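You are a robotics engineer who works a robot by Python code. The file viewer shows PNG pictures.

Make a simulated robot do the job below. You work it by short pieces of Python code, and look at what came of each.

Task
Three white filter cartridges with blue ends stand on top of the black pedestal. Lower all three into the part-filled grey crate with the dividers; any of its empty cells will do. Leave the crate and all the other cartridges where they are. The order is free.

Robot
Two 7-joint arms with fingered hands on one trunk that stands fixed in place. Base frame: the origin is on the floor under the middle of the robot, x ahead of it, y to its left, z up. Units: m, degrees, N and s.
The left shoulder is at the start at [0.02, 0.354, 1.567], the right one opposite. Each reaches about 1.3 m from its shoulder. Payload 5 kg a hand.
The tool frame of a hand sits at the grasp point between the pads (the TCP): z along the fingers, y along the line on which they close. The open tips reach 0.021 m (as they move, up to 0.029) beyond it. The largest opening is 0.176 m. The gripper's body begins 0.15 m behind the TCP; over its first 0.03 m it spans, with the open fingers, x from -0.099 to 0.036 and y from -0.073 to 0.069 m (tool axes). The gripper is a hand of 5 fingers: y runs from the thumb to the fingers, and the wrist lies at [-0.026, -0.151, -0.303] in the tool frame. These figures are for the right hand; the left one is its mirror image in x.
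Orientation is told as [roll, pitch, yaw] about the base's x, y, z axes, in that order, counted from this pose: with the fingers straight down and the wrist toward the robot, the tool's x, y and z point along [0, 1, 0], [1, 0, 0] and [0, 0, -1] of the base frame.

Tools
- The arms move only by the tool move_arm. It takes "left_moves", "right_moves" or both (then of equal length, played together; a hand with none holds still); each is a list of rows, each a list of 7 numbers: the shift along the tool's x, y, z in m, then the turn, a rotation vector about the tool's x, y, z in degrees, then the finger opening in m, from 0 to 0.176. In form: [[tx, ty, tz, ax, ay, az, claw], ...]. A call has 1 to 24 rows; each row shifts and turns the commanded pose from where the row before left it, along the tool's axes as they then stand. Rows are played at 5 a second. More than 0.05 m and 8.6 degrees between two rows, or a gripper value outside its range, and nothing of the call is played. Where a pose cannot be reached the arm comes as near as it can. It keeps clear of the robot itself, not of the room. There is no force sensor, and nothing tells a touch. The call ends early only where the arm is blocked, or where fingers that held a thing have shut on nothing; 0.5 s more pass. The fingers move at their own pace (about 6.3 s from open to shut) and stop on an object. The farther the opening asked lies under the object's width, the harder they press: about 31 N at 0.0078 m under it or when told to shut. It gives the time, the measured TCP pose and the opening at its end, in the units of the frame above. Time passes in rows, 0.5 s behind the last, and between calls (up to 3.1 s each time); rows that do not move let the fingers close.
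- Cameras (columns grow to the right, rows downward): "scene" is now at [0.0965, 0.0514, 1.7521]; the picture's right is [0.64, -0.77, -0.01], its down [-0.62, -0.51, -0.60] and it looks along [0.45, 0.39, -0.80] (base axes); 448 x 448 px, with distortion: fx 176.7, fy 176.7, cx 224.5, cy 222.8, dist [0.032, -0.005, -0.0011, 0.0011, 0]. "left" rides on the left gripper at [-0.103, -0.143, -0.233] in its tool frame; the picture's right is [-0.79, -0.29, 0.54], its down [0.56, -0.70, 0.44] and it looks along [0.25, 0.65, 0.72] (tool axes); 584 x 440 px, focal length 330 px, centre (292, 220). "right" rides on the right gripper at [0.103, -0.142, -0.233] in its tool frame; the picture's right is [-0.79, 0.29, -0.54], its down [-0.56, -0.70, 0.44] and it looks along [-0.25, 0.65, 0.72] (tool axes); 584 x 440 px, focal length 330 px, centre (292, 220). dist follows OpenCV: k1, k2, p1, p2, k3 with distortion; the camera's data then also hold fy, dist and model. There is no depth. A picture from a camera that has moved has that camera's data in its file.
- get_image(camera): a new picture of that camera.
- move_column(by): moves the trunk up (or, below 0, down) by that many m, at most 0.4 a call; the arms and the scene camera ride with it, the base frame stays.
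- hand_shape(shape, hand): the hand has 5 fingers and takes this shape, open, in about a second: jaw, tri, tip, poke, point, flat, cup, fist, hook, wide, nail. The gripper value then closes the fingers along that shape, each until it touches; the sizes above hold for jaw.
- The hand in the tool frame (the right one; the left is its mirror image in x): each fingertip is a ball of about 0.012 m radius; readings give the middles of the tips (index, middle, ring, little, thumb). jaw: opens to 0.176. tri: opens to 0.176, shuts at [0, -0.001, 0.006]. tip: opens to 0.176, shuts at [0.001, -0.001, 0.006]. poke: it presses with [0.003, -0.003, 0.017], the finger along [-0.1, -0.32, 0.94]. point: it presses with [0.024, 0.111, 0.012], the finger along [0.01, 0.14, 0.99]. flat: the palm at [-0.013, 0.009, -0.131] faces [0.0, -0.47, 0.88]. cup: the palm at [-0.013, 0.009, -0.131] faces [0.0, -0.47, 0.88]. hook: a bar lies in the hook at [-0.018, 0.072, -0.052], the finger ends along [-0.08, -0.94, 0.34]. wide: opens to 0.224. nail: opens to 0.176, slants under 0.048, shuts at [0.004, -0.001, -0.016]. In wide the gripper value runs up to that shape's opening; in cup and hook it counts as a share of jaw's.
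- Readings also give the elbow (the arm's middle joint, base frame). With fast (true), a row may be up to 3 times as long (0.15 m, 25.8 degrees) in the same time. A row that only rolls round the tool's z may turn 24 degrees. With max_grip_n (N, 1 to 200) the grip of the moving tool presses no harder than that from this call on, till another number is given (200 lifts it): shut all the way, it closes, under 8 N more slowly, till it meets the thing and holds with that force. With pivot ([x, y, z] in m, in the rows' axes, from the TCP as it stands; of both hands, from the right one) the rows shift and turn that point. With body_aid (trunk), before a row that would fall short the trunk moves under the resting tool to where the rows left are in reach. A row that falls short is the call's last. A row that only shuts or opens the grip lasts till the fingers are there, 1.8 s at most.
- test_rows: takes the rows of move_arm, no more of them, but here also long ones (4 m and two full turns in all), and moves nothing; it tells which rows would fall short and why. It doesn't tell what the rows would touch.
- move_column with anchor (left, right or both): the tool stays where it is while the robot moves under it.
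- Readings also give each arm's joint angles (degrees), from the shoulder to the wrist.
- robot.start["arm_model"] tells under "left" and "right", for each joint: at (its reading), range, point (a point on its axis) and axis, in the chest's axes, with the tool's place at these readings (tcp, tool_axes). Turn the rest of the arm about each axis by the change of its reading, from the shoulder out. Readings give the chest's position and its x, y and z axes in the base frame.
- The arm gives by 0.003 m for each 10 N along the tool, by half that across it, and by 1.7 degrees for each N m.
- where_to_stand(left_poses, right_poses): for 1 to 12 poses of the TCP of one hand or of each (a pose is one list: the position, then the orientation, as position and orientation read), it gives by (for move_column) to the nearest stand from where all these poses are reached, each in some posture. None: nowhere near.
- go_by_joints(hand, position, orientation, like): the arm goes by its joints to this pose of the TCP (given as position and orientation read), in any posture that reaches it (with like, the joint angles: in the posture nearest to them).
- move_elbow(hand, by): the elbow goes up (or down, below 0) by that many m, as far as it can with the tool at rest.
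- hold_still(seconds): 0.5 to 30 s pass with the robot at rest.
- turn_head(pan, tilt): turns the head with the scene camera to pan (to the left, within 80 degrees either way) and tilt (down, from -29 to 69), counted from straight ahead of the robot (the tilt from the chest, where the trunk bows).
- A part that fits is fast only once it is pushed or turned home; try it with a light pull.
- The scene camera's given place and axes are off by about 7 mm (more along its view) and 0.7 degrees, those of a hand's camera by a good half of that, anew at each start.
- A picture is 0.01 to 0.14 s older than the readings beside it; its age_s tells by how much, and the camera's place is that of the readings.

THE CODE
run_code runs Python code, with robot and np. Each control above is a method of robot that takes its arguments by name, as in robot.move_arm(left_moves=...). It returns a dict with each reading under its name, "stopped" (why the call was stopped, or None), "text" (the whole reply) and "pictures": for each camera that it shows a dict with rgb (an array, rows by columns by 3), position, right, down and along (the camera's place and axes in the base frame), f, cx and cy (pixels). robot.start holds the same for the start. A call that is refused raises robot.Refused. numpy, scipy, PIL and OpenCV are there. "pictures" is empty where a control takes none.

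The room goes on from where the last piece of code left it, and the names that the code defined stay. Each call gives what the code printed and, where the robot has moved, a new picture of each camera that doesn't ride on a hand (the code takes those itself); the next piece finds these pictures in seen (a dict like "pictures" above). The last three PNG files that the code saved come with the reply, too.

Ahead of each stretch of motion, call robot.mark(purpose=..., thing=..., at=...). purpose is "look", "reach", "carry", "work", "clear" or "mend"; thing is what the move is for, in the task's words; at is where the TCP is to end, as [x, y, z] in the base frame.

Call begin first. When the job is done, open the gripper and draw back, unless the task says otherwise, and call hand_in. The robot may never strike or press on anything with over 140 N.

Request:
begin()

```text
The code runs in /workdir/runs/start0.
time_s: 0.0
left_position: [0.2546, 1.0543, 1.1954]
left_orientation: [0.1, 0.1, -0.1]
left_gripper_width: 0.1755
left_shape: jaw
left_fingertips: [[-0.0111, 0.0999, 0.0059], [0.019, 0.0999, 0.0066], [0.0475, 0.1008, -0.001], [0.0754, 0.0977, -0.0315], [-0.0005, -0.1015, 0.0038]]
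left_joint angles: [76.8, 41.2, 95.8, 90.2, 130.8, 116.5, 56.6]
left_elbow: [0.364, 0.7098, 1.4832]
right_position: [0.6611, 0.05, 1.2353]
right_orientation: [0.0, 0.0, 0.0]
right_gripper_width: 0.1754
right_shape: jaw
right_fingertips: [[0.0112, 0.1002, 0.0052], [-0.0185, 0.1002, 0.0073], [-0.0478, 0.1012, 0.0007], [-0.0748, 0.0972, -0.0315], [-0.0005, -0.1014, 0.0035]]
right_joint angles: [75.9, 12.9, -78.9, 111.6, 41.0, -103.4, 87.4]
right_elbow: [0.5001, -0.4346, 1.4539]
trunk travel left (down, up): [-0.725, 0.076]
chest position: [0.0228, 0.0004, 1.5663]
chest axes: [[0.9999, -0.0001, -0.0154], [0.0, 1.0, -0.0003], [0.0154, 0.0003, 0.9999]]
head pan, tilt: [40.0, 52.7]
at 0 s; pictures: scene
```

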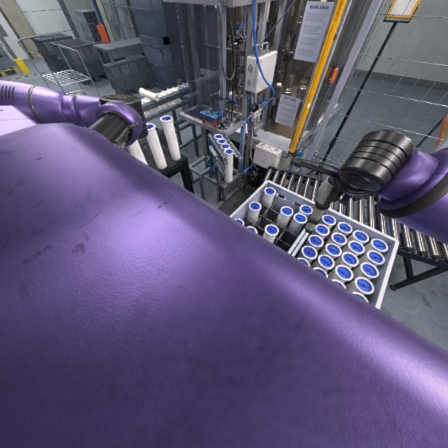

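```python
from PIL import Image
import cv2, json
print({k:v for k,v in robot.start.items() if k not in('pictures',)})
def save(p,name,s=2):
    im=Image.fromarray(p['rgb']); im=im.resize((im.width*s,im.height*s),Image.LANCZOS); im.save(name)
P={}
for c in ['scene','left','right']:
    r=robot.get_image(camera=c); p=r['pictures'][c]; P[c]=p
    print(c,{k:v for k,v in p.items() if k!='rgb'})
    save(p,c+'.png',3 if c=='scene' else 2)
```

```text
{'stopped': None, 'text': 'time_s: 0.0\nleft_position: [0.2546, 1.0543, 1.1954]\nleft_orientation: [0.1, 0.1, -0.1]\nleft_gripper_width: 0.1755\nleft_shape: jaw\nleft_fingertips: [[-0.0111, 0.0999, 0.0059], [0.019, 0.0999, 0.0066], [0.0475, 0.1008, -0.001], [0.0754, 0.0977, -0.0315], [-0.0005, -0.1015, 0.0038]]\nleft_joint angles: [76.8, 41.2, 95.8, 90.2, 130.8, 116.5, 56.6]\nleft_elbow: [0.364, 0.7098, 1.4832]\nright_position: [0.6611, 0.05, 1.2353]\nright_orientation: [0.0, 0.0, 0.0]\nright_gripper_width: 0.1754\nright_shape: jaw\nright_fingertips: [[0.0112, 0.1002, 0.0052], [-0.0185, 0.1002, 0.0073], [-0.0478, 0.1012, 0.0007], [-0.0748, 0.0972, -0.0315], [-0.0005, -0.1014, 0.0035]]\nright_joint angles: [75.9, 12.9, -78.9, 111.6, 41.0, -103.4, 87.4]\nright_elbow: [0.5001, -0.4346, 1.4539]\ntrunk travel left (down, up): [-0.725, 0.076]\nchest position: [0.0228, 0.0004, 1.5663]\nchest axes: [[0.9999, -0.0001, -0.0154], [0.0, 1.0, -0.0003], [0.0154, 0.0003, 0.9999]]\nhead pan, tilt: [40.0, 52.7]', 'time_s': 0.0, 'left_position': [0.2546, 1.0543, 1.1954], 'left_orientation': [0.1, 0.1, -0.1], 'left_gripper_width': 0.1755, 'left_shape': 'jaw', 'left_fingertips': [[-0.0111, 0.0999, 0.0059], [0.019, 0.0999, 0.0066], [0.0475, 0.1008, -0.001], [0.0754, 0.0977, -0.0315], [-0.0005, -0.1015, 0.0038]], 'left_joint angles': [76.8, 41.2, 95.8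, 90.2, 130.8, 116.5, 56.6], 'left_elbow': [0.364, 0.7098, 1.4832], 'right_position': [0.6611, 0.05, 1.2353], 'right_orientation': [0.0, 0.0, 0.0], 'right_gripper_width': 0.1754, 'right_shape': 'jaw', 'right_fingertips': [[0.0112, 0.1002, 0.0052], [-0.0185, 0.1002, 0.0073], [-0.0478, 0.1012, 0.0007], [-0.0748, 0.0972, -0.0315], [-0.0005, -0.1014, 0.0035]], 'right_joint angles': [75.9, 12.9, -78.9, 111.6, 41.0, -103.4, 87.4], 'right_elbow': [0.5001, -0.4346, 1.4539], 'trunk travel left (down, up)': [-0.725, 0.076], 'chest position': [0.0228, 0.0004, 1.5663], 'chest axes': [[0.9999, -0.0001, -0.0154], [0.0, 1.0, -0.0003], [0.0154, 0.0003, 0.9999]], 'head pan, tilt': [40.0, 52.7], 'arm_model': {'left': {'at': [76.83, 41.23, 95.77, 90.16, 130.77, 116.54, 56.62], 'range': [[-66.0, 170.0], [-23.0, 147.0], [-147.0, 147.0], [2.0, 144.0], [-164.0, 164.0], [-115.0, 115.0], [-172.0, 172.0]], 'point': [[-0.0024, 0.268, 0.0004], [-0.0024, 0.3537, 0.0005], [0.1076, 0.4525, -0.0236], [0.34, 0.7103, -0.0782], [0.269, 0.8446, -0.0778], [0.0609, 1.0785, -0.0645], [0.0952, 1.0786, -0.1074]], 'axis': [[0.0, -1.0, -0.0003], [0.2139, -0.0002, 0.9769], [-0.7347, -0.6591, 0.1607], [0.1481, 0.0754, 0.9861], [0.6641, -0.7464, -0.0426], [-0.6517, -0.55, -0.5223], [-0.6245, -0.0017, 0.781]], 'slides': [False, False, False, False, False, False, False], 'tcp': [0.2203, 1.0529, -0.3627], 'tool_axes': [[-0.0009, 1.0, 0.0014], [0.9996, 0.0009, 0.0287], [0.0287, 0.0015, -0.9996]]}, 'right': {'at': [75.94, 12.91, -78.89, 111.58, 41.05, -103.42, 87.36], 'range': [[-66.0, 170.0], [-23.0, 147.0], [-147.0, 147.0], [2.0, 144.0], [-164.0, 164.0], [-115.0, 115.0], [-172.0, 172.0]], 'point': [[-0.0024, -0.2688, 0.0003], [-0.0024, -0.3545, 0.0003], [0.1397, -0.388, -0.0332], [0.4807, -0.4309, -0.1061], [0.5004, -0.2823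, -0.0809], [0.4661, 0.0221, -0.0151], [0.5005, 0.0221, -0.058]], 'axis': [[0.0, -1.0, -0.0003], [-0.229, 0.0002, -0.9734], [0.9488, -0.2233, -0.2233], [0.1828, -0.188, 0.965], [-0.1096, 0.9715, 0.21], [0.7795, -0.0471, 0.6246], [0.6254, 0.0004, -0.7803]], 'slides': [False, False, False, False, False, False, False], 'tcp': [0.6258, 0.0486, -0.3131], 'tool_axes': [[0.0005, 1.0, 0.001], [0.9996, -0.0006, 0.0298], [0.0298, 0.001, -0.9996]]}}}
scene {'position': array([0.0965, 0.0514, 1.7521]), 'right': array([ 0.6422, -0.7665, -0.009 ]), 'down': array([-0.6184, -0.5112, -0.5968]), 'along': array([ 0.4529,  0.3889, -0.8023]), 'f': 176.7, 'cx': 224.5, 'cy': 222.8, 'fy': 176.7, 'dist': array([ 0.032 , -0.005 , -0.0011,  0.0011,  0.    ]), 'model': 'radial', 'age_s': 0.03}
left {'position': array([0.1134, 0.9483, 1.4302]), 'right': array([-0.2875, -0.7912, -0.5398]), 'down': array([-0.7032,  0.5569, -0.4419]), 'along': array([ 0.6503,  0.2526, -0.7164]), 'f': 329.7, 'cx': 292.0, 'cy': 220.0, 'age_s': 0.02}
right {'position': array([0.5196, 0.1528, 1.4677]), 'right': array([ 0.2867, -0.7908,  0.5408]), 'down': array([-0.7036, -0.5569, -0.4412]), 'along': array([ 0.6502, -0.2541, -0.7161]), 'f': 329.7, 'cx': 292.0, 'cy': 220.0, 'age_s': 0.019}
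at 0 s; pictures: scene.png, left.png, right.png
```

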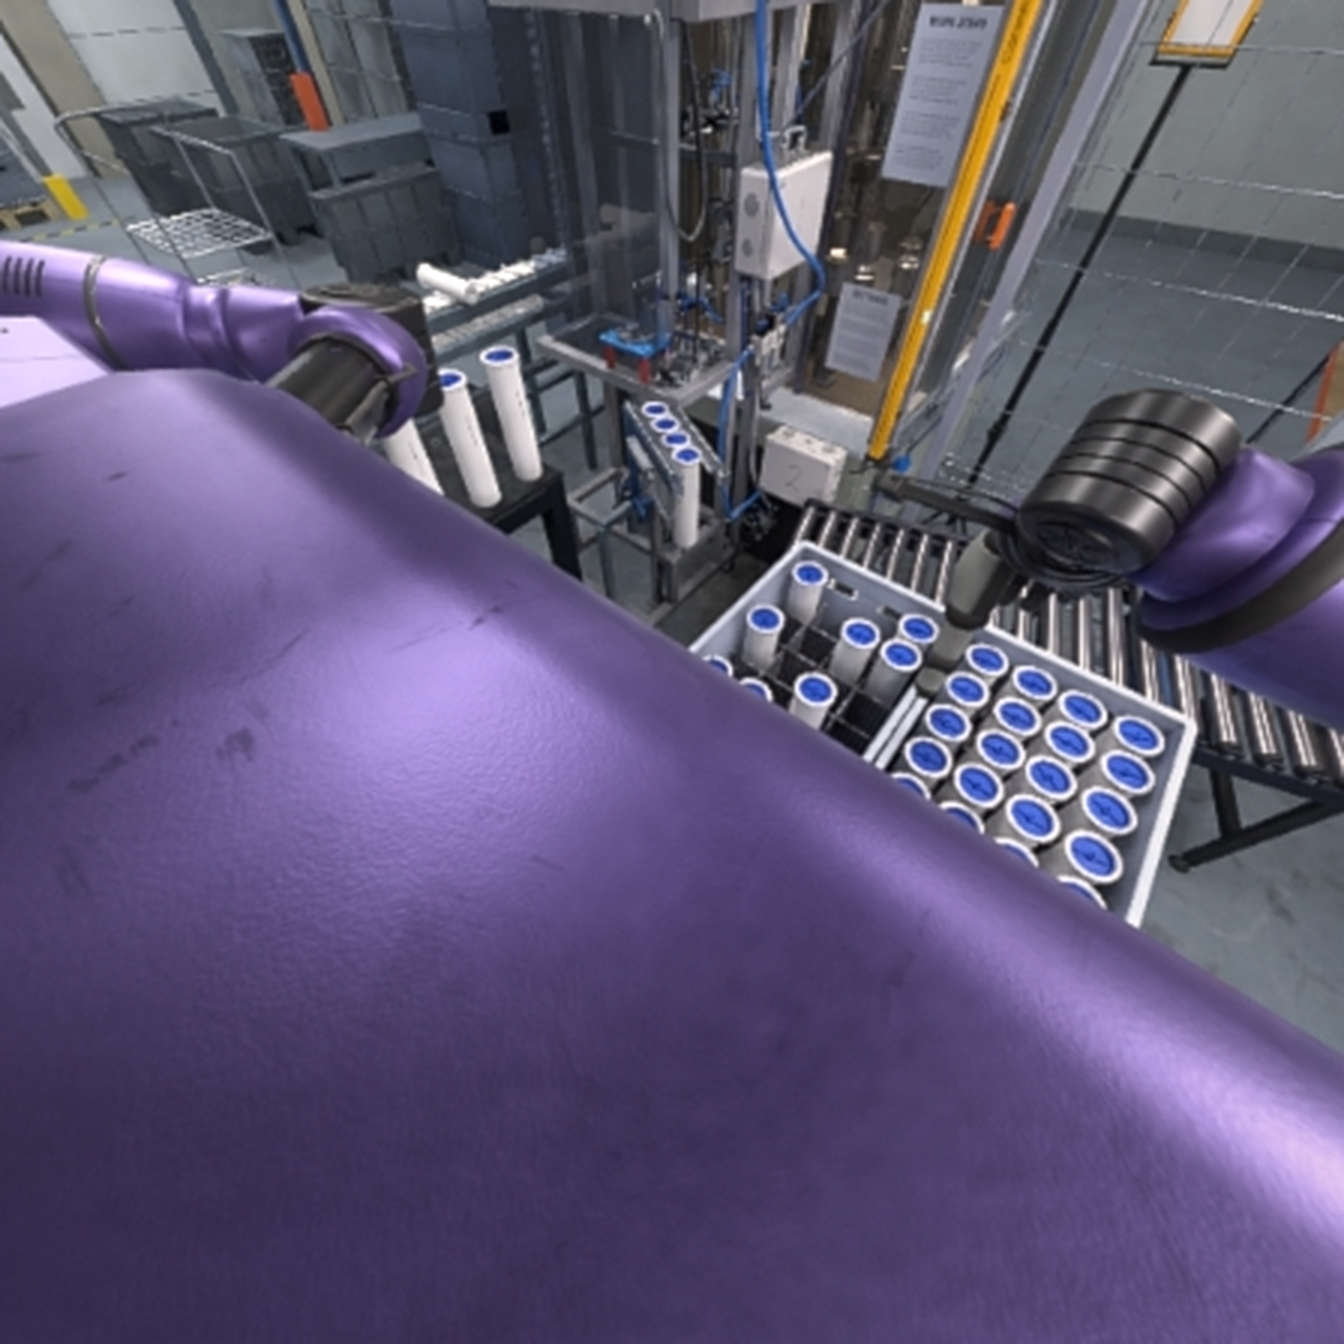

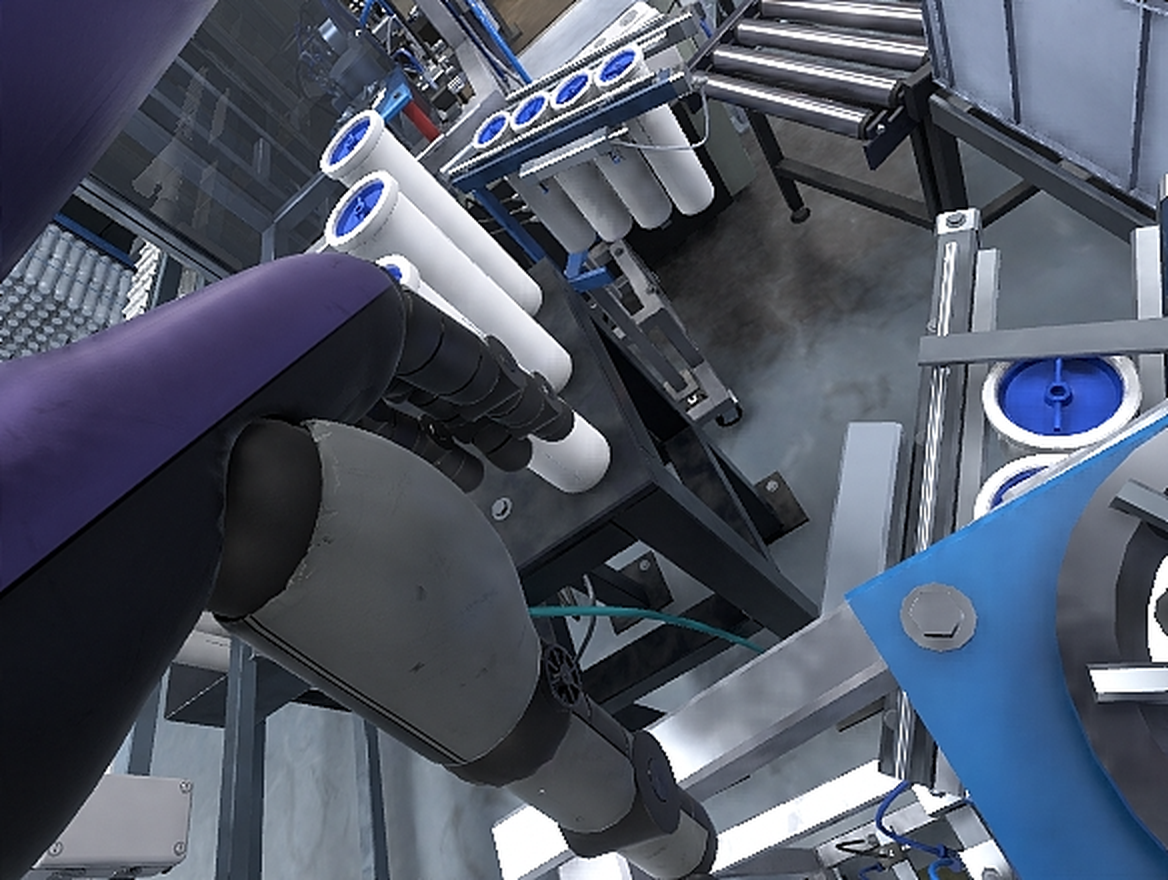

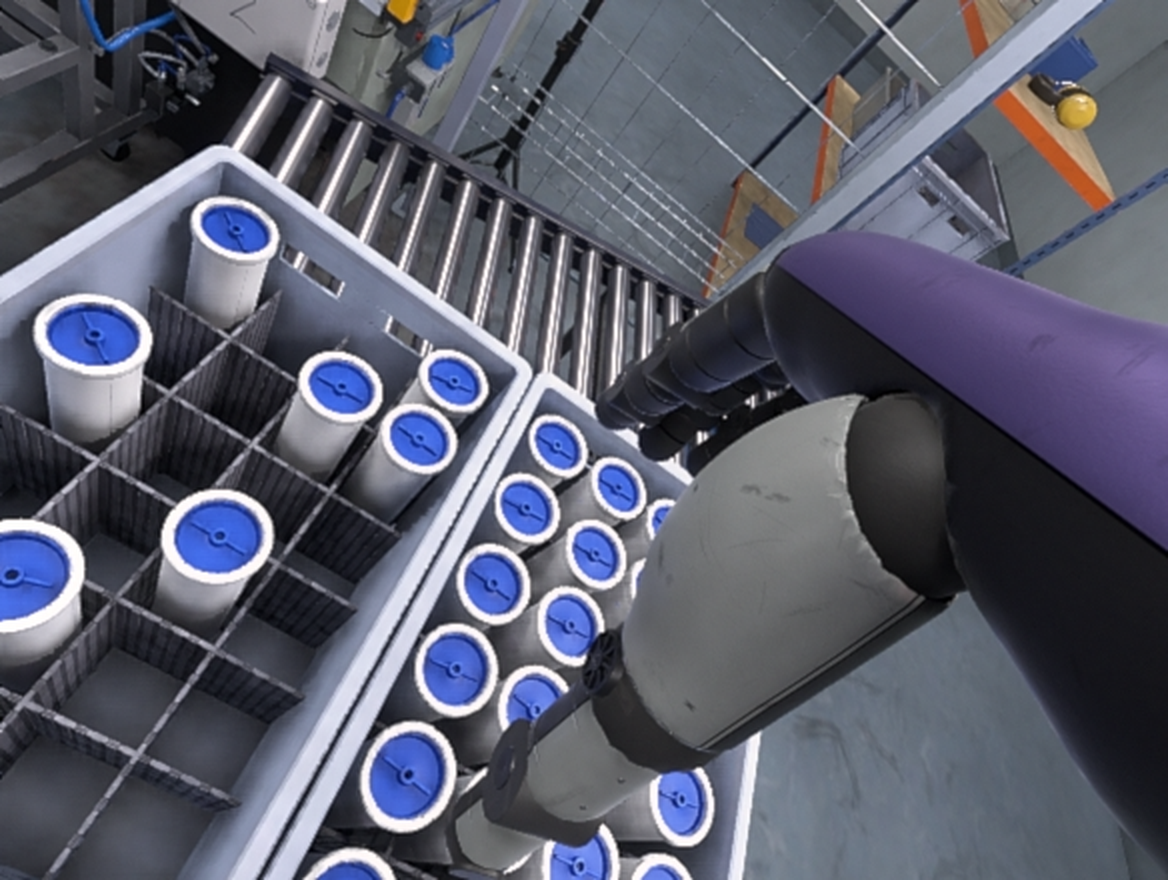

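```python
from scipy.spatial.transform import Rotation as Rot
def ray(p,u,v):
    if 'dist' in p:
        K=np.array([[p['f'],0,p['cx']],[0,p.get('fy',p['f']),p['cy']],[0,0,1]])
        x,y=cv2.undistortPoints(np.array([[[u,v]]],float),K,np.array(p['dist']))[0,0]
    else:
        x=(u-p['cx'])/p['f']; y=(v-p['cy'])/p['f']
    d=x*np.array(p['right'])+y*np.array(p['down'])+np.array(p['along'])
    return np.array(p['position']),d/np.linalg.norm(d)
def proj(p,X):
    X=np.atleast_2d(np.array(X,float))-p['position']
    c=np.stack([X@p['right'],X@p['down'],X@p['along']],1)
    if 'dist' in p:
        K=np.array([[p['f'],0,p['cx']],[0,p.get('fy',p['f']),p['cy']],[0,0,1]])
        return cv2.projectPoints(c,np.zeros(3),np.zeros(3),K,np.array(p['dist']))[0][:,0]
    return np.stack([p['cx']+p['f']*c[:,0]/c[:,2],p['cy']+p['f']*c[:,1]/c[:,2]],1)
def tri(rays):
    A=np.zeros((3,3));b=np.zeros(3)
    for o,d in rays:
        M=np.eye(3)-np.outer(d,d);A+=M;b+=M@o
    X=np.linalg.solve(A,b)
    return X,[float(np.linalg.norm(np.cross(X-o,d))) for o,d in rays]
def onz(p,u,v,z):
    o,d=ray(p,u,v); return o+d*(z-o[2])/d[2]
def crop(p,box,name,s=8):
    im=Image.fromarray(p['rgb']).crop(box); im=im.resize((im.width*s,im.height*s),Image.BICUBIC); im.save(name)
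def q(u,s): return (u+0.5)/s-0.5
np.set_printoptions(precision=4,suppress=True)
S,L,R_=P['scene'],P['left'],P['right']
for a,b in [((498,356),(351,143)),((448,379),(361,209)),((687,455),(619,66)),((656,410),(493,131))]:
    print(tri([ray(S,q(a[0],3),q(a[1],3)),ray(L,q(b[0],2),q(b[1],2))]))
for a,b in [((809,574),(235,229)),((765,619),(93,335)),((860,634),(341,386)),((917,629),(454,380)),((901,655),(417,438)),((815,689),(218,535)),((987,659),(557,445)),((966,689),(526,509)),((947,721),(492,584)),((928,757),(455,669))]:
    print(tri([ray(S,q(a[0],3),q(a[1],3)),ray(R_,q(b[0],2),q(b[1],2))]))
crop(S,(110,90,250,210),'a.png',8)
crop(L,(140,30,360,290),'b.png',5)
crop(S,(210,160,410,320),'c.png',6)
```

```text
(array([0.786 , 1.1266, 1.2298]), [0.004657845399467515, 0.004657845399467617])
(array([0.6577, 1.1274, 1.2281]), [0.004854646233699811, 0.004854646233700153])
(array([1.089 , 0.8504, 0.9684]), [0.0034662445146186843, 0.0034662445146188214])
(array([1.2038, 1.0573, 0.9706]), [0.004132856125043532, 0.004132856125042878])
(array([1.0799, 0.4294, 0.804 ]), [0.010956673379596434, 0.010956673379596485])
(array([0.8461, 0.4135, 0.847 ]), [0.008793308622453016, 0.008793308622453129])
(array([0.9092, 0.2174, 0.891 ]), [0.010789049067788286, 0.010789049067788338])
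(array([0.9519, 0.1294, 0.9404]), [0.011352558961614266, 0.011352558961614091])
(array([0.8888, 0.1268, 0.916 ]), [0.008679346658396057, 0.008679346658396087])
(array([0.7271, 0.2182, 0.8863]), [0.008916512936909364, 0.008916512936909293])
(array([ 0.9594, -0.0012,  0.9423]), [0.007795957021741487, 0.007795957021741457])
(array([ 0.876 , -0.0004,  0.9326]), [0.008473571912843118, 0.008473571912843253])
(array([ 0.7938, -0.0029,  0.9232]), [0.007632147483589673, 0.00763214748358981])
(array([ 0.7171, -0.0092,  0.9041]), [0.007459881155373592, 0.007459881155373433])
at 0 s; pictures: a.png, b.png, c.png
```

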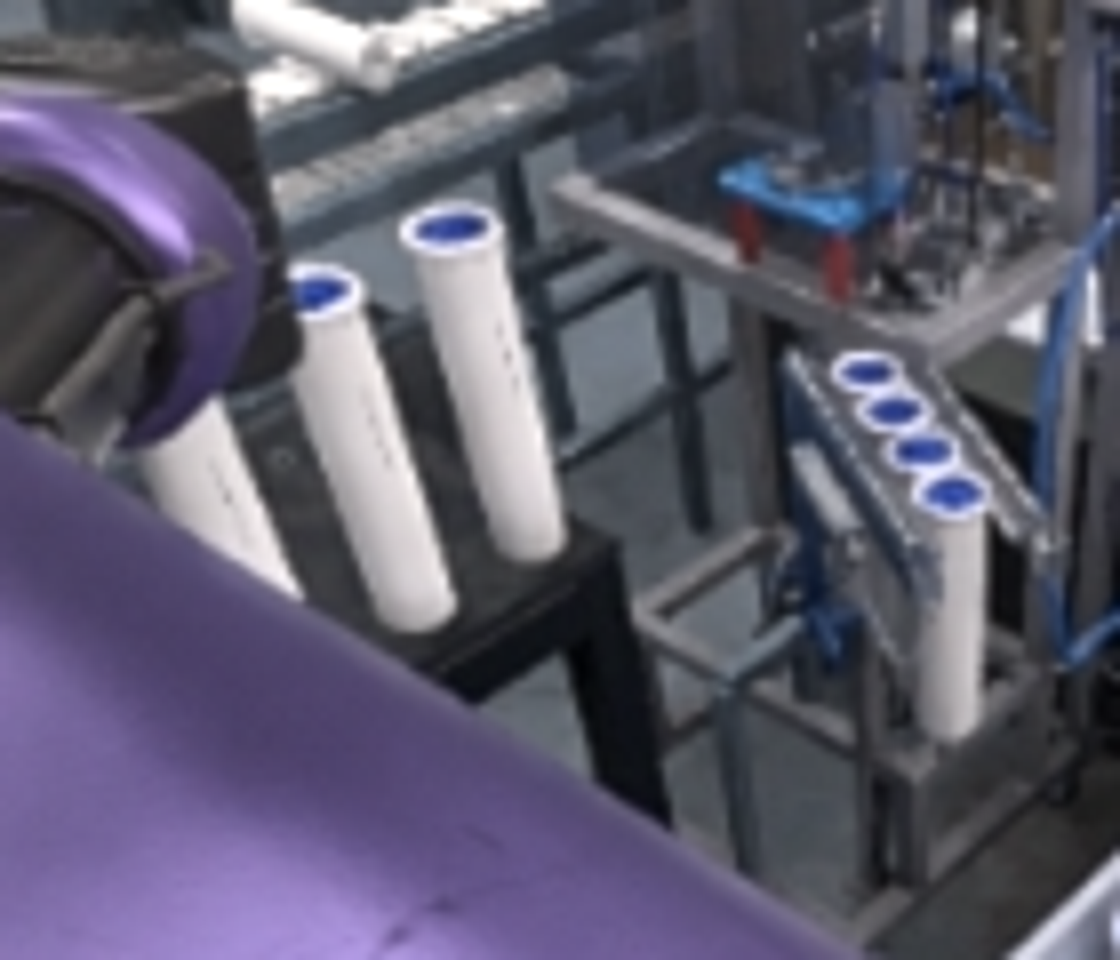

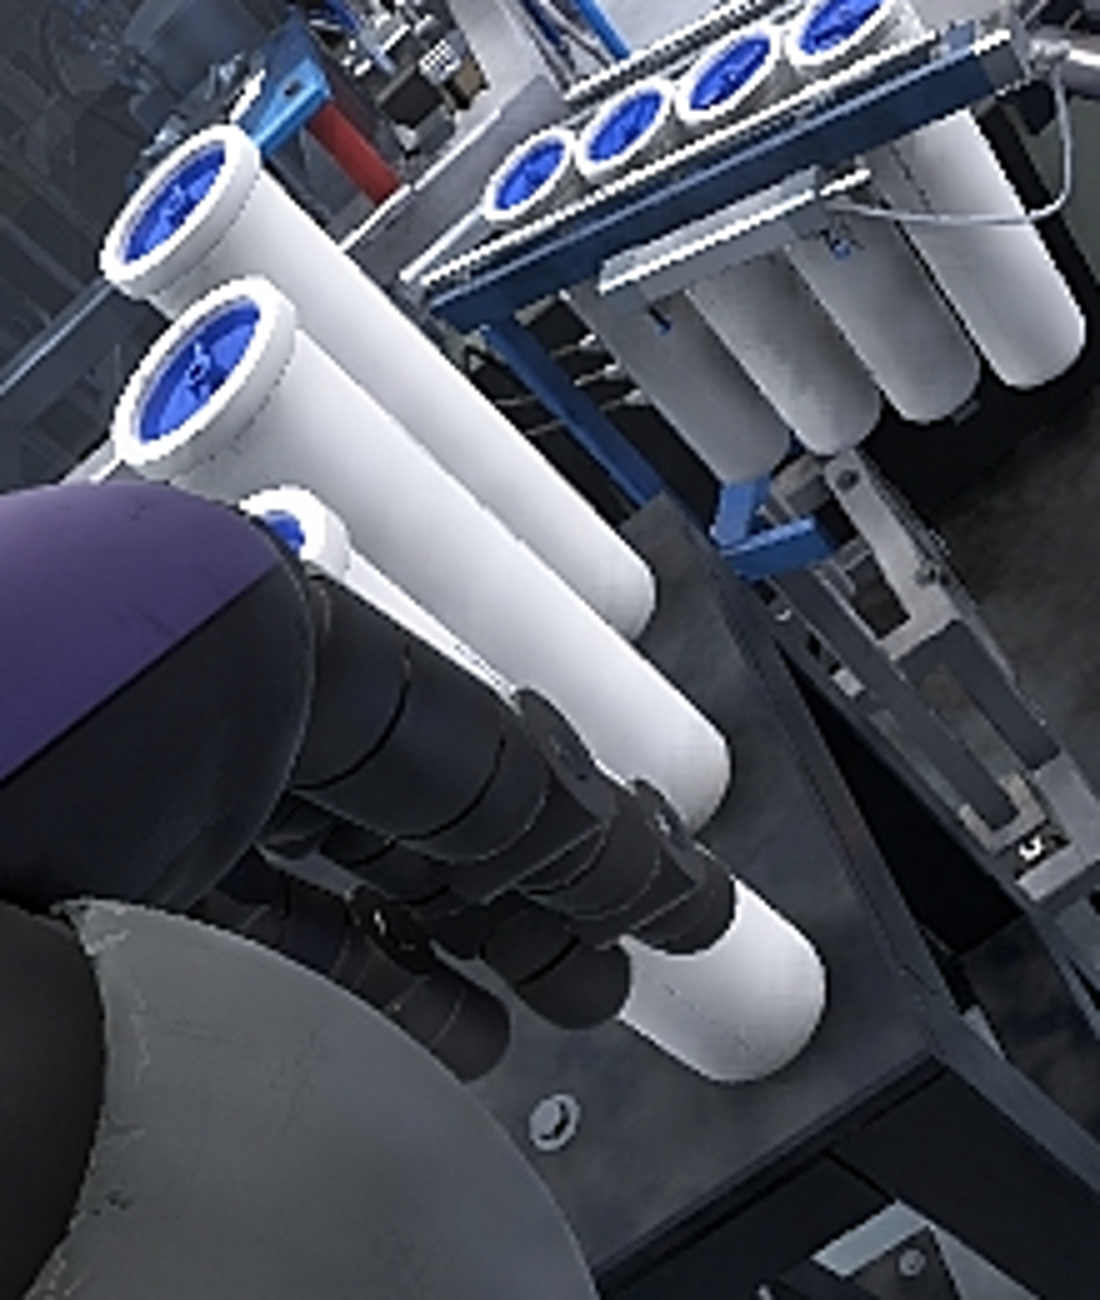

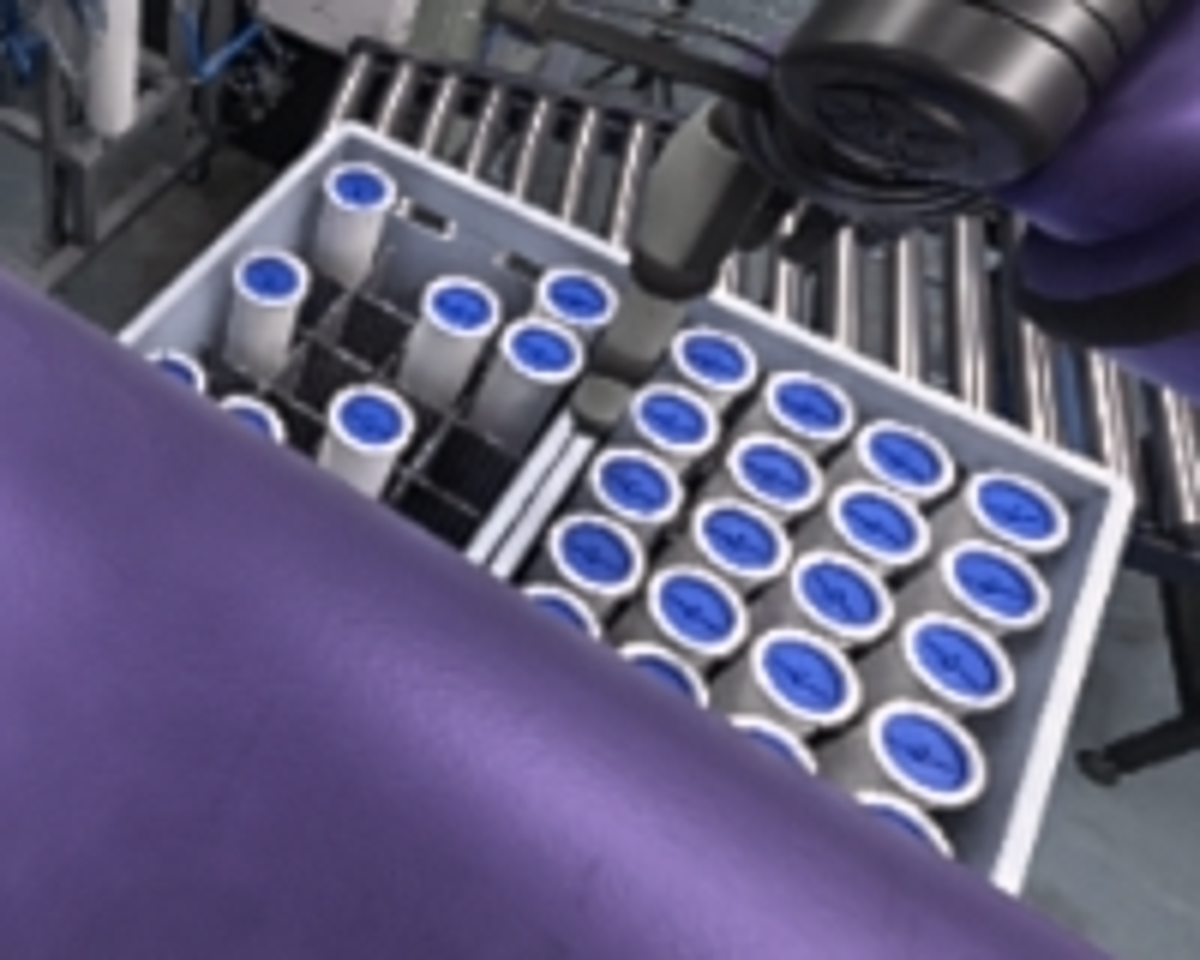

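```python
def bl(u,v): return 140+q(u,5),30+q(v,5)
def fitc(pts):
    pts=np.array(pts)[:,:2];A=np.c_[2*pts,np.ones(len(pts))];s=np.linalg.lstsq(A,(pts**2).sum(1),rcond=None)[0]
    r=np.sqrt(s[2]+s[0]**2+s[1]**2);return s[:2],r,np.abs(np.linalg.norm(pts-s[:2],axis=1)-r).max()
print(np.linalg.norm(onz(L,*bl(122,465),1.23)-onz(L,*bl(268,283),1.23)))
print(np.linalg.norm(onz(L,*bl(105,278),1.23)-onz(L,*bl(236,126),1.23)))
crop(R_,(0,60,292,280),'a.png',4)
crop(R_,(0,220,292,440),'b.png',4)
crop(L,(400,0,584,300),'c.png',4)
```

```text
0.075493626488436
0.07544768984101091
at 0 s; pictures: a.png, b.png, c.png
```

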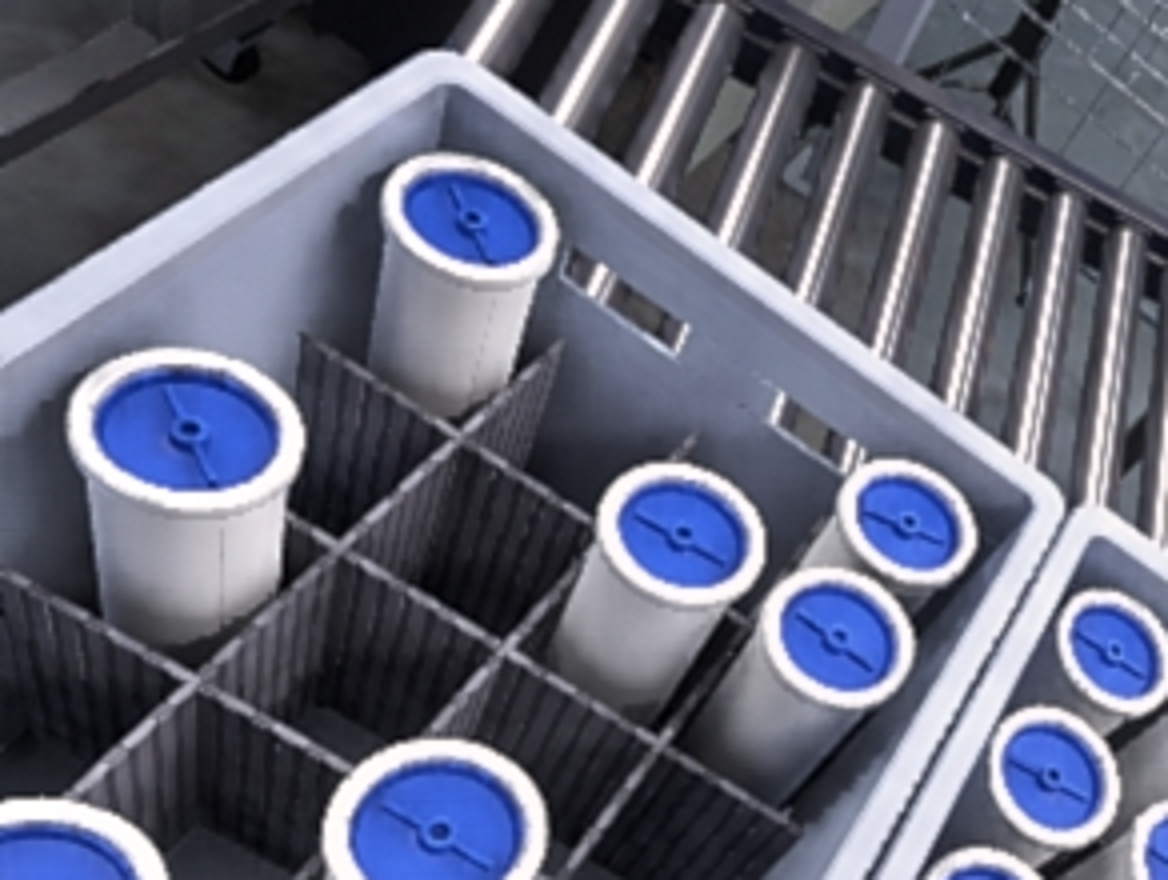

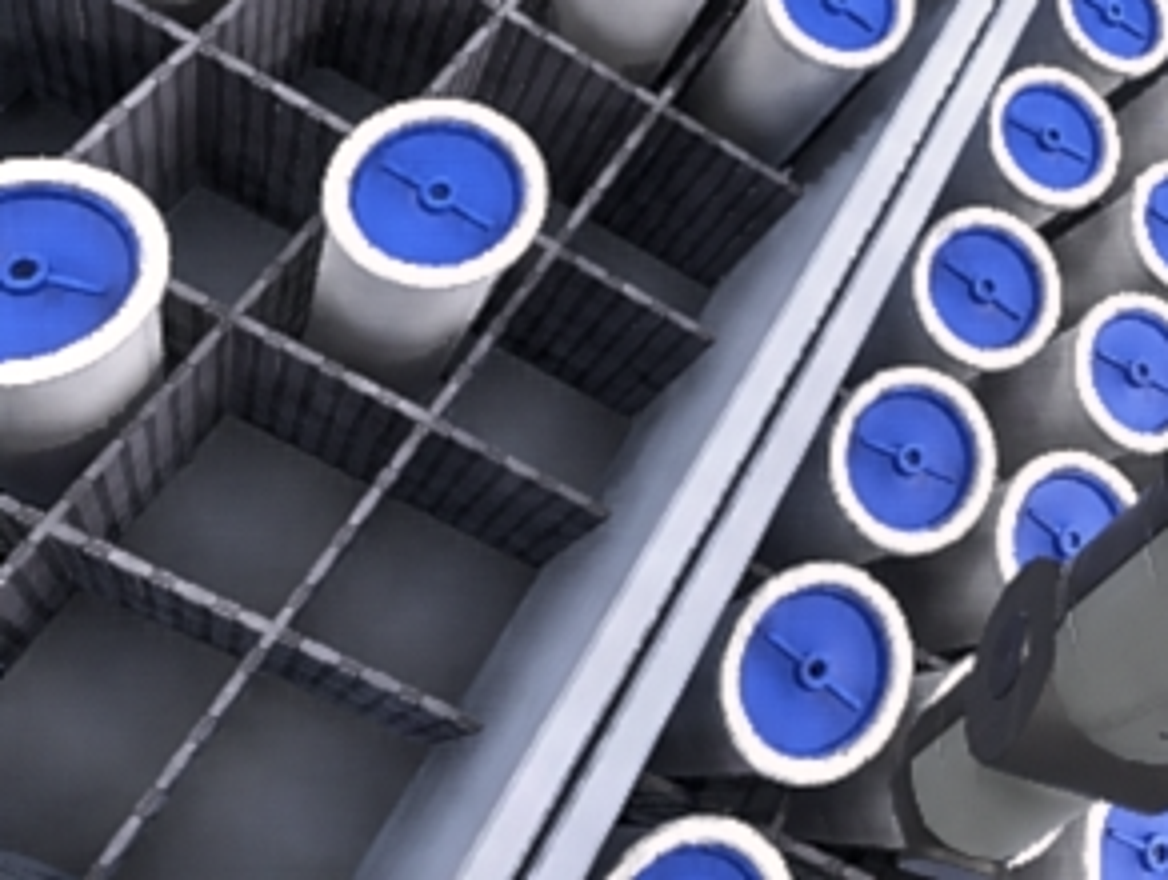

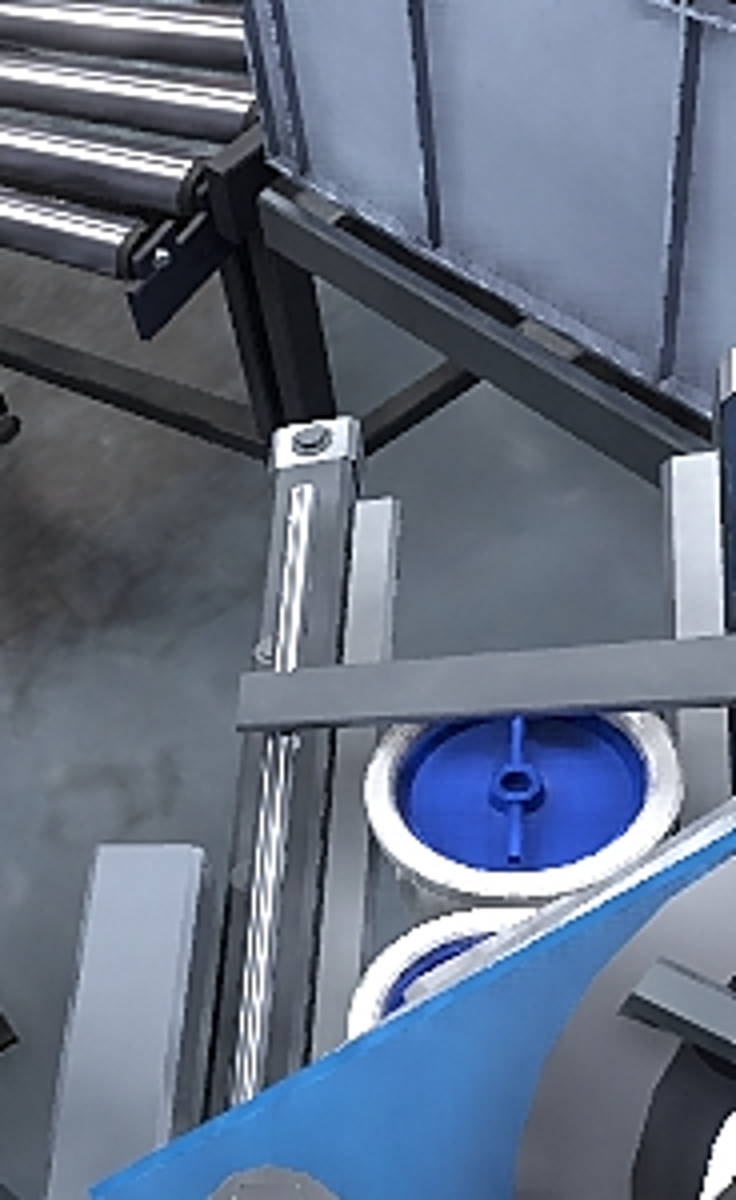

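```python
from scipy.ndimage import map_coordinates
from scipy.optimize import least_squares
def ringfit(p,X,r0,span=0.008,n=72,ang=None,it=3):
    # outer white edge of a horizontal ring at height X[2]
    g=p['rgb'].astype(float).min(2);X=np.array(X,float);r=r0
    for _ in range(it):
        pts=[];w=[]
        for a in (np.linspace(0,2*np.pi,n,endpoint=False) if ang is None else ang):
            rr=np.linspace(r-span,r+span,81)
            W=X+np.c_[rr*np.cos(a),rr*np.sin(a),0*rr]
            uv=proj(p,W)
            if uv.min()<1 or uv[:,0].max()>g.shape[1]-2 or uv[:,1].max()>g.shape[0]-2: continue
            val=map_coordinates(g,[uv[:,1],uv[:,0]],order=3 if False else 1)
            val=np.convolve(np.pad(val,5,'edge'),np.ones(11)/11,'valid')
            d=-np.gradient(val);i=d.argmax();pts.append(W[i,:2]);w.append(d[i])
        pts=np.array(pts)
        s=least_squares(lambda x:np.linalg.norm(pts-x[:2],axis=1)-x[2],[X[0],X[1],r],loss='cauchy',f_scale=0.0006)
        X[:2]=s.x[:2];r=s.x[2];span=max(span*0.7,0.004)
    return X,r,np.median(np.abs(s.fun))
for b in [(235,229),(93,335),(341,386),(454,380),(417,438),(218,535),(12,575),(557,445),(526,509),(492,584),(455,669),(408,776),(617,488),(595,554),(570,626)]:
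    X=onz(R_,q(b[0],2),q(b[1],2),0.9)
    X,r,e=ringfit(R_,X,0.037)
    print(b,X,round(r,4),round(e,4),'z if r=.0375',round(R_['position'][2]-(R_['position'][2]-0.9)*0.0375/r,3))
for a in [(809,574),(765,619),(860,634),(917,629),(901,655),(815,689),(987,659),(966,689),(947,721),(928,757),(1092,857),(1033,818)]:
    X=onz(S,q(a[0],3),q(a[1],3),0.9)
    X,r,e=ringfit(S,X,0.037)
    print(a,X,round(r,4),round(e,4))
```

```text
(235, 229) [0.9992 0.3793 0.9   ] 0.0396 0.0005 z if r=.0375 0.93
(93, 335) [0.8189 0.3825 0.9   ] 0.0393 0.0002 z if r=.0375 0.925
(341, 386) [0.9096 0.2065 0.9   ] 0.0398 0.0003 z if r=.0375 0.933
(454, 380) [0.9975 0.1188 0.9   ] 0.0402 0.0005 z if r=.0375 0.938
(417, 438) [0.9088 0.1172 0.9   ] 0.0398 0.0006 z if r=.0375 0.933
(218, 535) [0.7255 0.2074 0.9   ] 0.0395 0.0002 z if r=.0375 0.929
(12, 575) [0.6351 0.2953 0.9   ] 0.039 0.0002 z if r=.0375 0.922
(557, 445) [ 1.0062 -0.0209  0.9   ] 0.04 0.0007 z if r=.0375 0.936
(526, 509) [ 0.9089 -0.017   0.9   ] 0.0398 0.0005 z if r=.0375 0.933
(492, 584) [ 0.8141 -0.0174  0.9   ] 0.0398 0.0003 z if r=.0375 0.932
(455, 669) [ 0.7252 -0.0188  0.9   ] 0.0391 0.0003 z if r=.0375 0.923
(408, 776) [ 0.6337 -0.018   0.9   ] 0.0391 0.0003 z if r=.0375 0.924
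(617, 488) [ 1.0053 -0.1108  0.9   ] 0.0401 0.0006 z if r=.0375 0.937
(595, 554) [ 0.9084 -0.1109  0.9   ] 0.0402 0.0004 z if r=.0375 0.939
(570, 626) [ 0.8189 -0.1102  0.9   ] 0.0401 0.0005 z if r=.0375 0.937
(809, 574) [0.9854 0.4006 0.9   ] 0.041 0.0019
(765, 619) [0.8083 0.4032 0.9   ] 0.041 0.0016
(860, 634) [0.899  0.2266 0.9   ] 0.0407 0.0016
(917, 629) [0.9864 0.1411 0.9   ] 0.0403 0.0013
(901, 655) [0.8974 0.136  0.9   ] 0.0408 0.0013
(815, 689) [0.7151 0.2236 0.9   ] 0.0405 0.0013
(987, 659) [0.9945 0.0009 0.9   ] 0.0402 0.0014
(966, 689) [0.8993 0.0024 0.9   ] 0.0397 0.0016
(947, 721) [0.8045 0.0003 0.9   ] 0.0403 0.0012
(928, 757) [ 0.7161 -0.0026  0.9   ] 0.0399 0.0012
(1092, 857) [ 0.7144 -0.2662  0.9   ] 0.0396 0.0012
(1033, 818) [ 0.7184 -0.1763  0.9   ] 0.0401 0.0008
at 0 s; pictures: none, as the robot has not moved
```

```python
ga={(1,1):(461,434),(2,1):(336,548),(3,1):(194,680),(2,2):(503,648),(2,3):(662,741)}
gb={(4,2):(230,316),(4,3):(431,420),(3,3):(552,247),(5,2):(47,523),(5,3):(273,633)}
GR={k:(q(u,4),60+q(v,4)) for k,(u,v) in ga.items()};GR.update({k:(q(u,4),220+q(v,4)) for k,(u,v) in gb.items()})
for z in (0.70,0.74,0.78):
    print(z);[print('  ',k,onz(R_,*v,z)) for k,v in sorted(GR.items())]
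print('floor corner',[onz(R_,q(232,4),220+q(415,4),z) for z in (0.55,0.58,0.6,0.62)])
for z in (0.9,0.92):
    print('rim',z,[onz(R_,q(u,2),q(v,2),z) for u,v in [(221,143),(535,368),(0,275),(250,880),(222,162),(516,372),(0,303),(225,880)]])
    print('rimS',[onz(S,210+q(u,6),160+q(v,6),z) for u,v in [(347,118),(1137,480),(118,340),(1018,895)]])
# pedestal
for uv in [(610,597),(680,785),(757,1010)]:
    print([onz(L,*bl(*uv),z) for z in (0.88,0.9,0.92,0.94)])
print([onz(L,*bl(*uv),0.9) for uv in [(663,492),(925,1020),(600,1250)]])
for X in [(0.786,1.1266,1.23),(0.6577,1.1274,1.23)]:
    print(ringfit(L,X,0.037),ringfit(S,X,0.037))
```

```text
0.7
   (1, 1) [1.0167 0.3644 0.7   ]
   (2, 1) [0.9076 0.3661 0.7   ]
   (2, 2) [0.9081 0.2634 0.7   ]
   (2, 3) [0.9099 0.1594 0.7   ]
   (3, 1) [0.8036 0.3667 0.7   ]
   (3, 3) [0.8007 0.1619 0.7   ]
   (4, 2) [0.6966 0.2651 0.7   ]
   (4, 3) [0.6961 0.1608 0.7   ]
   (5, 2) [0.5923 0.2658 0.7   ]
   (5, 3) [0.5898 0.1628 0.7   ]
0.74
   (1, 1) [0.9908 0.3534 0.74  ]
   (2, 1) [0.8874 0.3549 0.74  ]
   (2, 2) [0.8879 0.2576 0.74  ]
   (2, 3) [0.8896 0.159  0.74  ]
   (3, 1) [0.7888 0.3556 0.74  ]
   (3, 3) [0.786  0.1615 0.74  ]
   (4, 2) [0.6874 0.2592 0.74  ]
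   (4, 3) [0.6869 0.1603 0.74  ]
   (5, 2) [0.5885 0.2599 0.74  ]
   (5, 3) [0.5861 0.1622 0.74  ]
0.78
   (1, 1) [0.9649 0.3424 0.78  ]
   (2, 1) [0.8672 0.3438 0.78  ]
   (2, 2) [0.8676 0.2518 0.78  ]
   (2, 3) [0.8692 0.1587 0.78  ]
   (3, 1) [0.774  0.3444 0.78  ]
   (3, 3) [0.7714 0.161  0.78  ]
   (4, 2) [0.6781 0.2534 0.78  ]
   (4, 3) [0.6777 0.1599 0.78  ]
   (5, 2) [0.5847 0.254  0.78  ]
   (5, 3) [0.5825 0.1617 0.78  ]
floor corner [array([0.6869, 0.2517, 0.55  ]), array([0.6814, 0.2484, 0.58  ]), array([0.6777, 0.2463, 0.6   ]), array([0.6741, 0.2441, 0.62  ])]
rim 0.9 [array([1.0834, 0.4544, 0.9   ]), array([1.0856, 0.0458, 0.9   ]), array([0.8193, 0.4598, 0.9   ]), array([0.5354, 0.0537, 0.9   ]), array([1.0617, 0.4382, 0.9   ]), array([1.0616, 0.0636, 0.9   ]), array([0.7988, 0.4424, 0.9   ]), array([0.5304, 0.0683, 0.9   ])]
rimS [array([1.08  , 0.4774, 0.9   ]), array([ 1.0915, -0.3372,  0.9   ]), array([0.6349, 0.4742, 0.9   ]), array([ 0.6471, -0.3436,  0.9   ])]
rim 0.92 [array([1.0636, 0.4438, 0.92  ]), array([1.0656, 0.0495, 0.92  ]), array([0.8087, 0.449 , 0.92  ]), array([0.5349, 0.0572, 0.92  ]), array([1.0426, 0.4282, 0.92  ]), array([1.0425, 0.0668, 0.92  ]), array([0.789 , 0.4322, 0.92  ]), array([0.5301, 0.0713, 0.92  ])]
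rimS [array([1.0569, 0.4674, 0.92  ]), array([ 1.0681, -0.3281,  0.92  ]), array([0.6222, 0.4643, 0.92  ]), array([ 0.6341, -0.3343,  0.92  ])]
[array([0.9108, 1.1463, 0.88  ]), array([0.8818, 1.1391, 0.9   ]), array([0.8528, 1.1319, 0.92  ]), array([0.8239, 1.1247, 0.94  ])]
[array([0.7413, 1.1493, 0.88  ]), array([0.7185, 1.142 , 0.9   ]), array([0.6956, 1.1347, 0.92  ]), array([0.6728, 1.1274, 0.94  ])]
[array([0.5853, 1.1552, 0.88  ]), array([0.5682, 1.1477, 0.9   ]), array([0.551 , 1.1401, 0.92  ]), array([0.5339, 1.1326, 0.94  ])]
[array([0.9302, 1.0852, 0.9   ]), array([0.5123, 1.0811, 0.9   ]), array([0.5068, 1.2558, 0.9   ])]
(array([0.7812, 1.1246, 1.23  ]), np.float64(0.03906490945477542), np.float64(0.0011160793749158023)) (array([0.7955, 1.1356, 1.23  ]), np.float64(0.04232527698895343), np.float64(0.0011187898509622991))
(array([0.6497, 1.1253, 1.23  ]), np.float64(0.03916248634945308), np.float64(0.0009364446980647603)) (array([0.6585, 1.1284, 1.23  ]), np.float64(0.03578086158377165), np.float64(0.002159672186640326))
at 0 s; pictures: none, as the robot has not moved
```

```python
R0=np.array([[0,1,0],[1,0,0],[0,0,-1]],float).T
def ori(rpy): return Rot.from_euler('xyz',rpy,degrees=True).as_matrix()@R0
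def rpy(R): return Rot.from_matrix(R@R0.T).as_euler('xyz',degrees=True)
def rows_from(poses,p0,Rr):
    rows=[];p=np.array(p0,float);Rc=Rr
    for pn,Rn,w in poses:
        t=Rc.T@(np.array(pn)-p);a=Rot.from_matrix(Rc.T@Rn).as_rotvec(degrees=True)
        rows.append([float(x) for x in (*t,*a,w)]);p=np.array(pn);Rc=Rn
    return rows
from scipy.special import comb
def bez(C,s):
    C=np.array(C,float);n=len(C)-1;s=np.atleast_1d(s)
    return sum(comb(n,i)*((1-s)**(n-i)*s**i)[:,None]*C[i] for i in range(n+1))
def timing(D,w,vmax=0.045,amax=7.5,ramp=3,ramp_end=None):
    # D: dense path of [x,y,z,roll,pitch,yaw]; even pace with soft start and end
    ramp_end=ramp if ramp_end is None else ramp_end
    d=np.maximum(np.linalg.norm(np.diff(D[:,:3],axis=0),axis=1)/vmax,np.linalg.norm(np.diff(D[:,3:],axis=0),axis=1)/amax)
    c=np.r_[0,np.cumsum(d)];n=1
    while True:
        i=np.arange(n);v=np.minimum(1,np.minimum((i+1)/(ramp+1),(n-i)/(ramp_end+1)))
        if v.sum()>=c[-1]:break
        n+=1
    s=np.cumsum(v)/v.sum()*c[-1]
    Q=np.stack([np.interp(s,c,D[:,k]) for k in range(6)],1)
    return [(x[:3],ori(x[3:]),w) for x in Q]
ss=np.linspace(0,1,200)
st=robot.start
p0=np.array(st['left_position']);Rl=ori(st['left_orientation'])
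for z in (1.05,1.1,1.15,1.2):
    X=onz(L,q(1061,2),q(393,2),z);print(ringfit(L,X,np.linalg.norm(onz(L,q(983,2),q(393,2),z)-X)),'rail end',onz(L,q(957,2),q(217,2),z),'plate corner',onz(L,q(847,2),q(597,2),z+0.05))
for yaw in (60,75,90):
    poses=[((0.52,1.127,1.30),ori([0,0,yaw]),.11),((0.52,1.127,1.21),ori([0,0,yaw]),.11),((0.52,1.127,1.27),ori([0,0,yaw]),.11),((0.91,.296,1.27),ori([0,0,0]),.11),((0.91,.296,.87),ori([0,0,0]),.11),((0.91,.296,1.27),ori([0,0,0]),.11),((0.785,1.127,1.3),ori([0,0,yaw]),.11),((0.785,1.127,1.2),ori([0,0,yaw]),.11)]
    print(yaw,robot.test_rows(left_moves=rows_from(poses,p0,Rl))['text'])
```

```text
(array([0.2904, 0.8216, 1.05  ]), np.float64(0.03462918892255927), np.float64(0.0003720689719454509)) rail end [0.4302 0.7812 1.05  ] plate corner [0.231  0.9705 1.1   ]
(array([0.2668, 0.8335, 1.1   ]), np.float64(0.034385782356268074), np.float64(0.000908072888683456)) rail end [0.3885 0.8032 1.1   ] plate corner [0.2132 0.9672 1.15  ]
(array([0.2436, 0.8508, 1.15  ]), np.float64(0.029182272203973018), np.float64(0.0008277729032100008)) rail end [0.3469 0.8251 1.15  ] plate corner [0.1954 0.9638 1.2   ]
(array([0.2203, 0.8682, 1.2   ]), np.float64(0.023928174049277422), np.float64(0.0005301273092263789)) rail end [0.3052 0.8471 1.2   ] plate corner [0.1776 0.9604 1.25  ]
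60 left hand would fall short: row 7, 8 (row 7: joint 7 at its end (1 is at the shoulder); short by 0.013 m and 1.0 degrees; another posture of the arm reaches the last pose; with body_aid the robot looks for a place from which the rows are in reach)
left fingertips at the last pose, as now bent (base frame): [[0.843, 1.208, 1.197], [0.817, 1.223, 1.196], [0.792, 1.239, 1.203], [0.767, 1.249, 1.235], [0.733, 1.039, 1.199]]
75 left hand would fall short: row 7, 8 (row 7: joint 7 at its end (1 is at the shoulder); short by 0.14 m and 13.0 degrees; another posture of the arm reaches the last pose; with body_aid the robot looks for a place from which the rows are in reach)
left fingertips at the last pose, as now bent (base frame): [[0.82, 1.221, 1.197], [0.791, 1.229, 1.196], [0.763, 1.237, 1.203], [0.736, 1.241, 1.235], [0.758, 1.029, 1.199]]
90 left hand would fall short: row 2, 3, 4, 5, 6, 7, 8 (row 2: joint 7 at its end (1 is at the shoulder); short by 0.074 m and 1.0 degrees; the last pose is in reach with the trunk moved by -0.05 m; with body_aid the robot looks for a place from which the rows are in reach)
left fingertips at the last pose, as now bent (base frame): [[0.794, 1.227, 1.197], [0.764, 1.227, 1.196], [0.735, 1.228, 1.203], [0.708, 1.225, 1.235], [0.784, 1.026, 1.199]]
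at 0 s; pictures: scene
```

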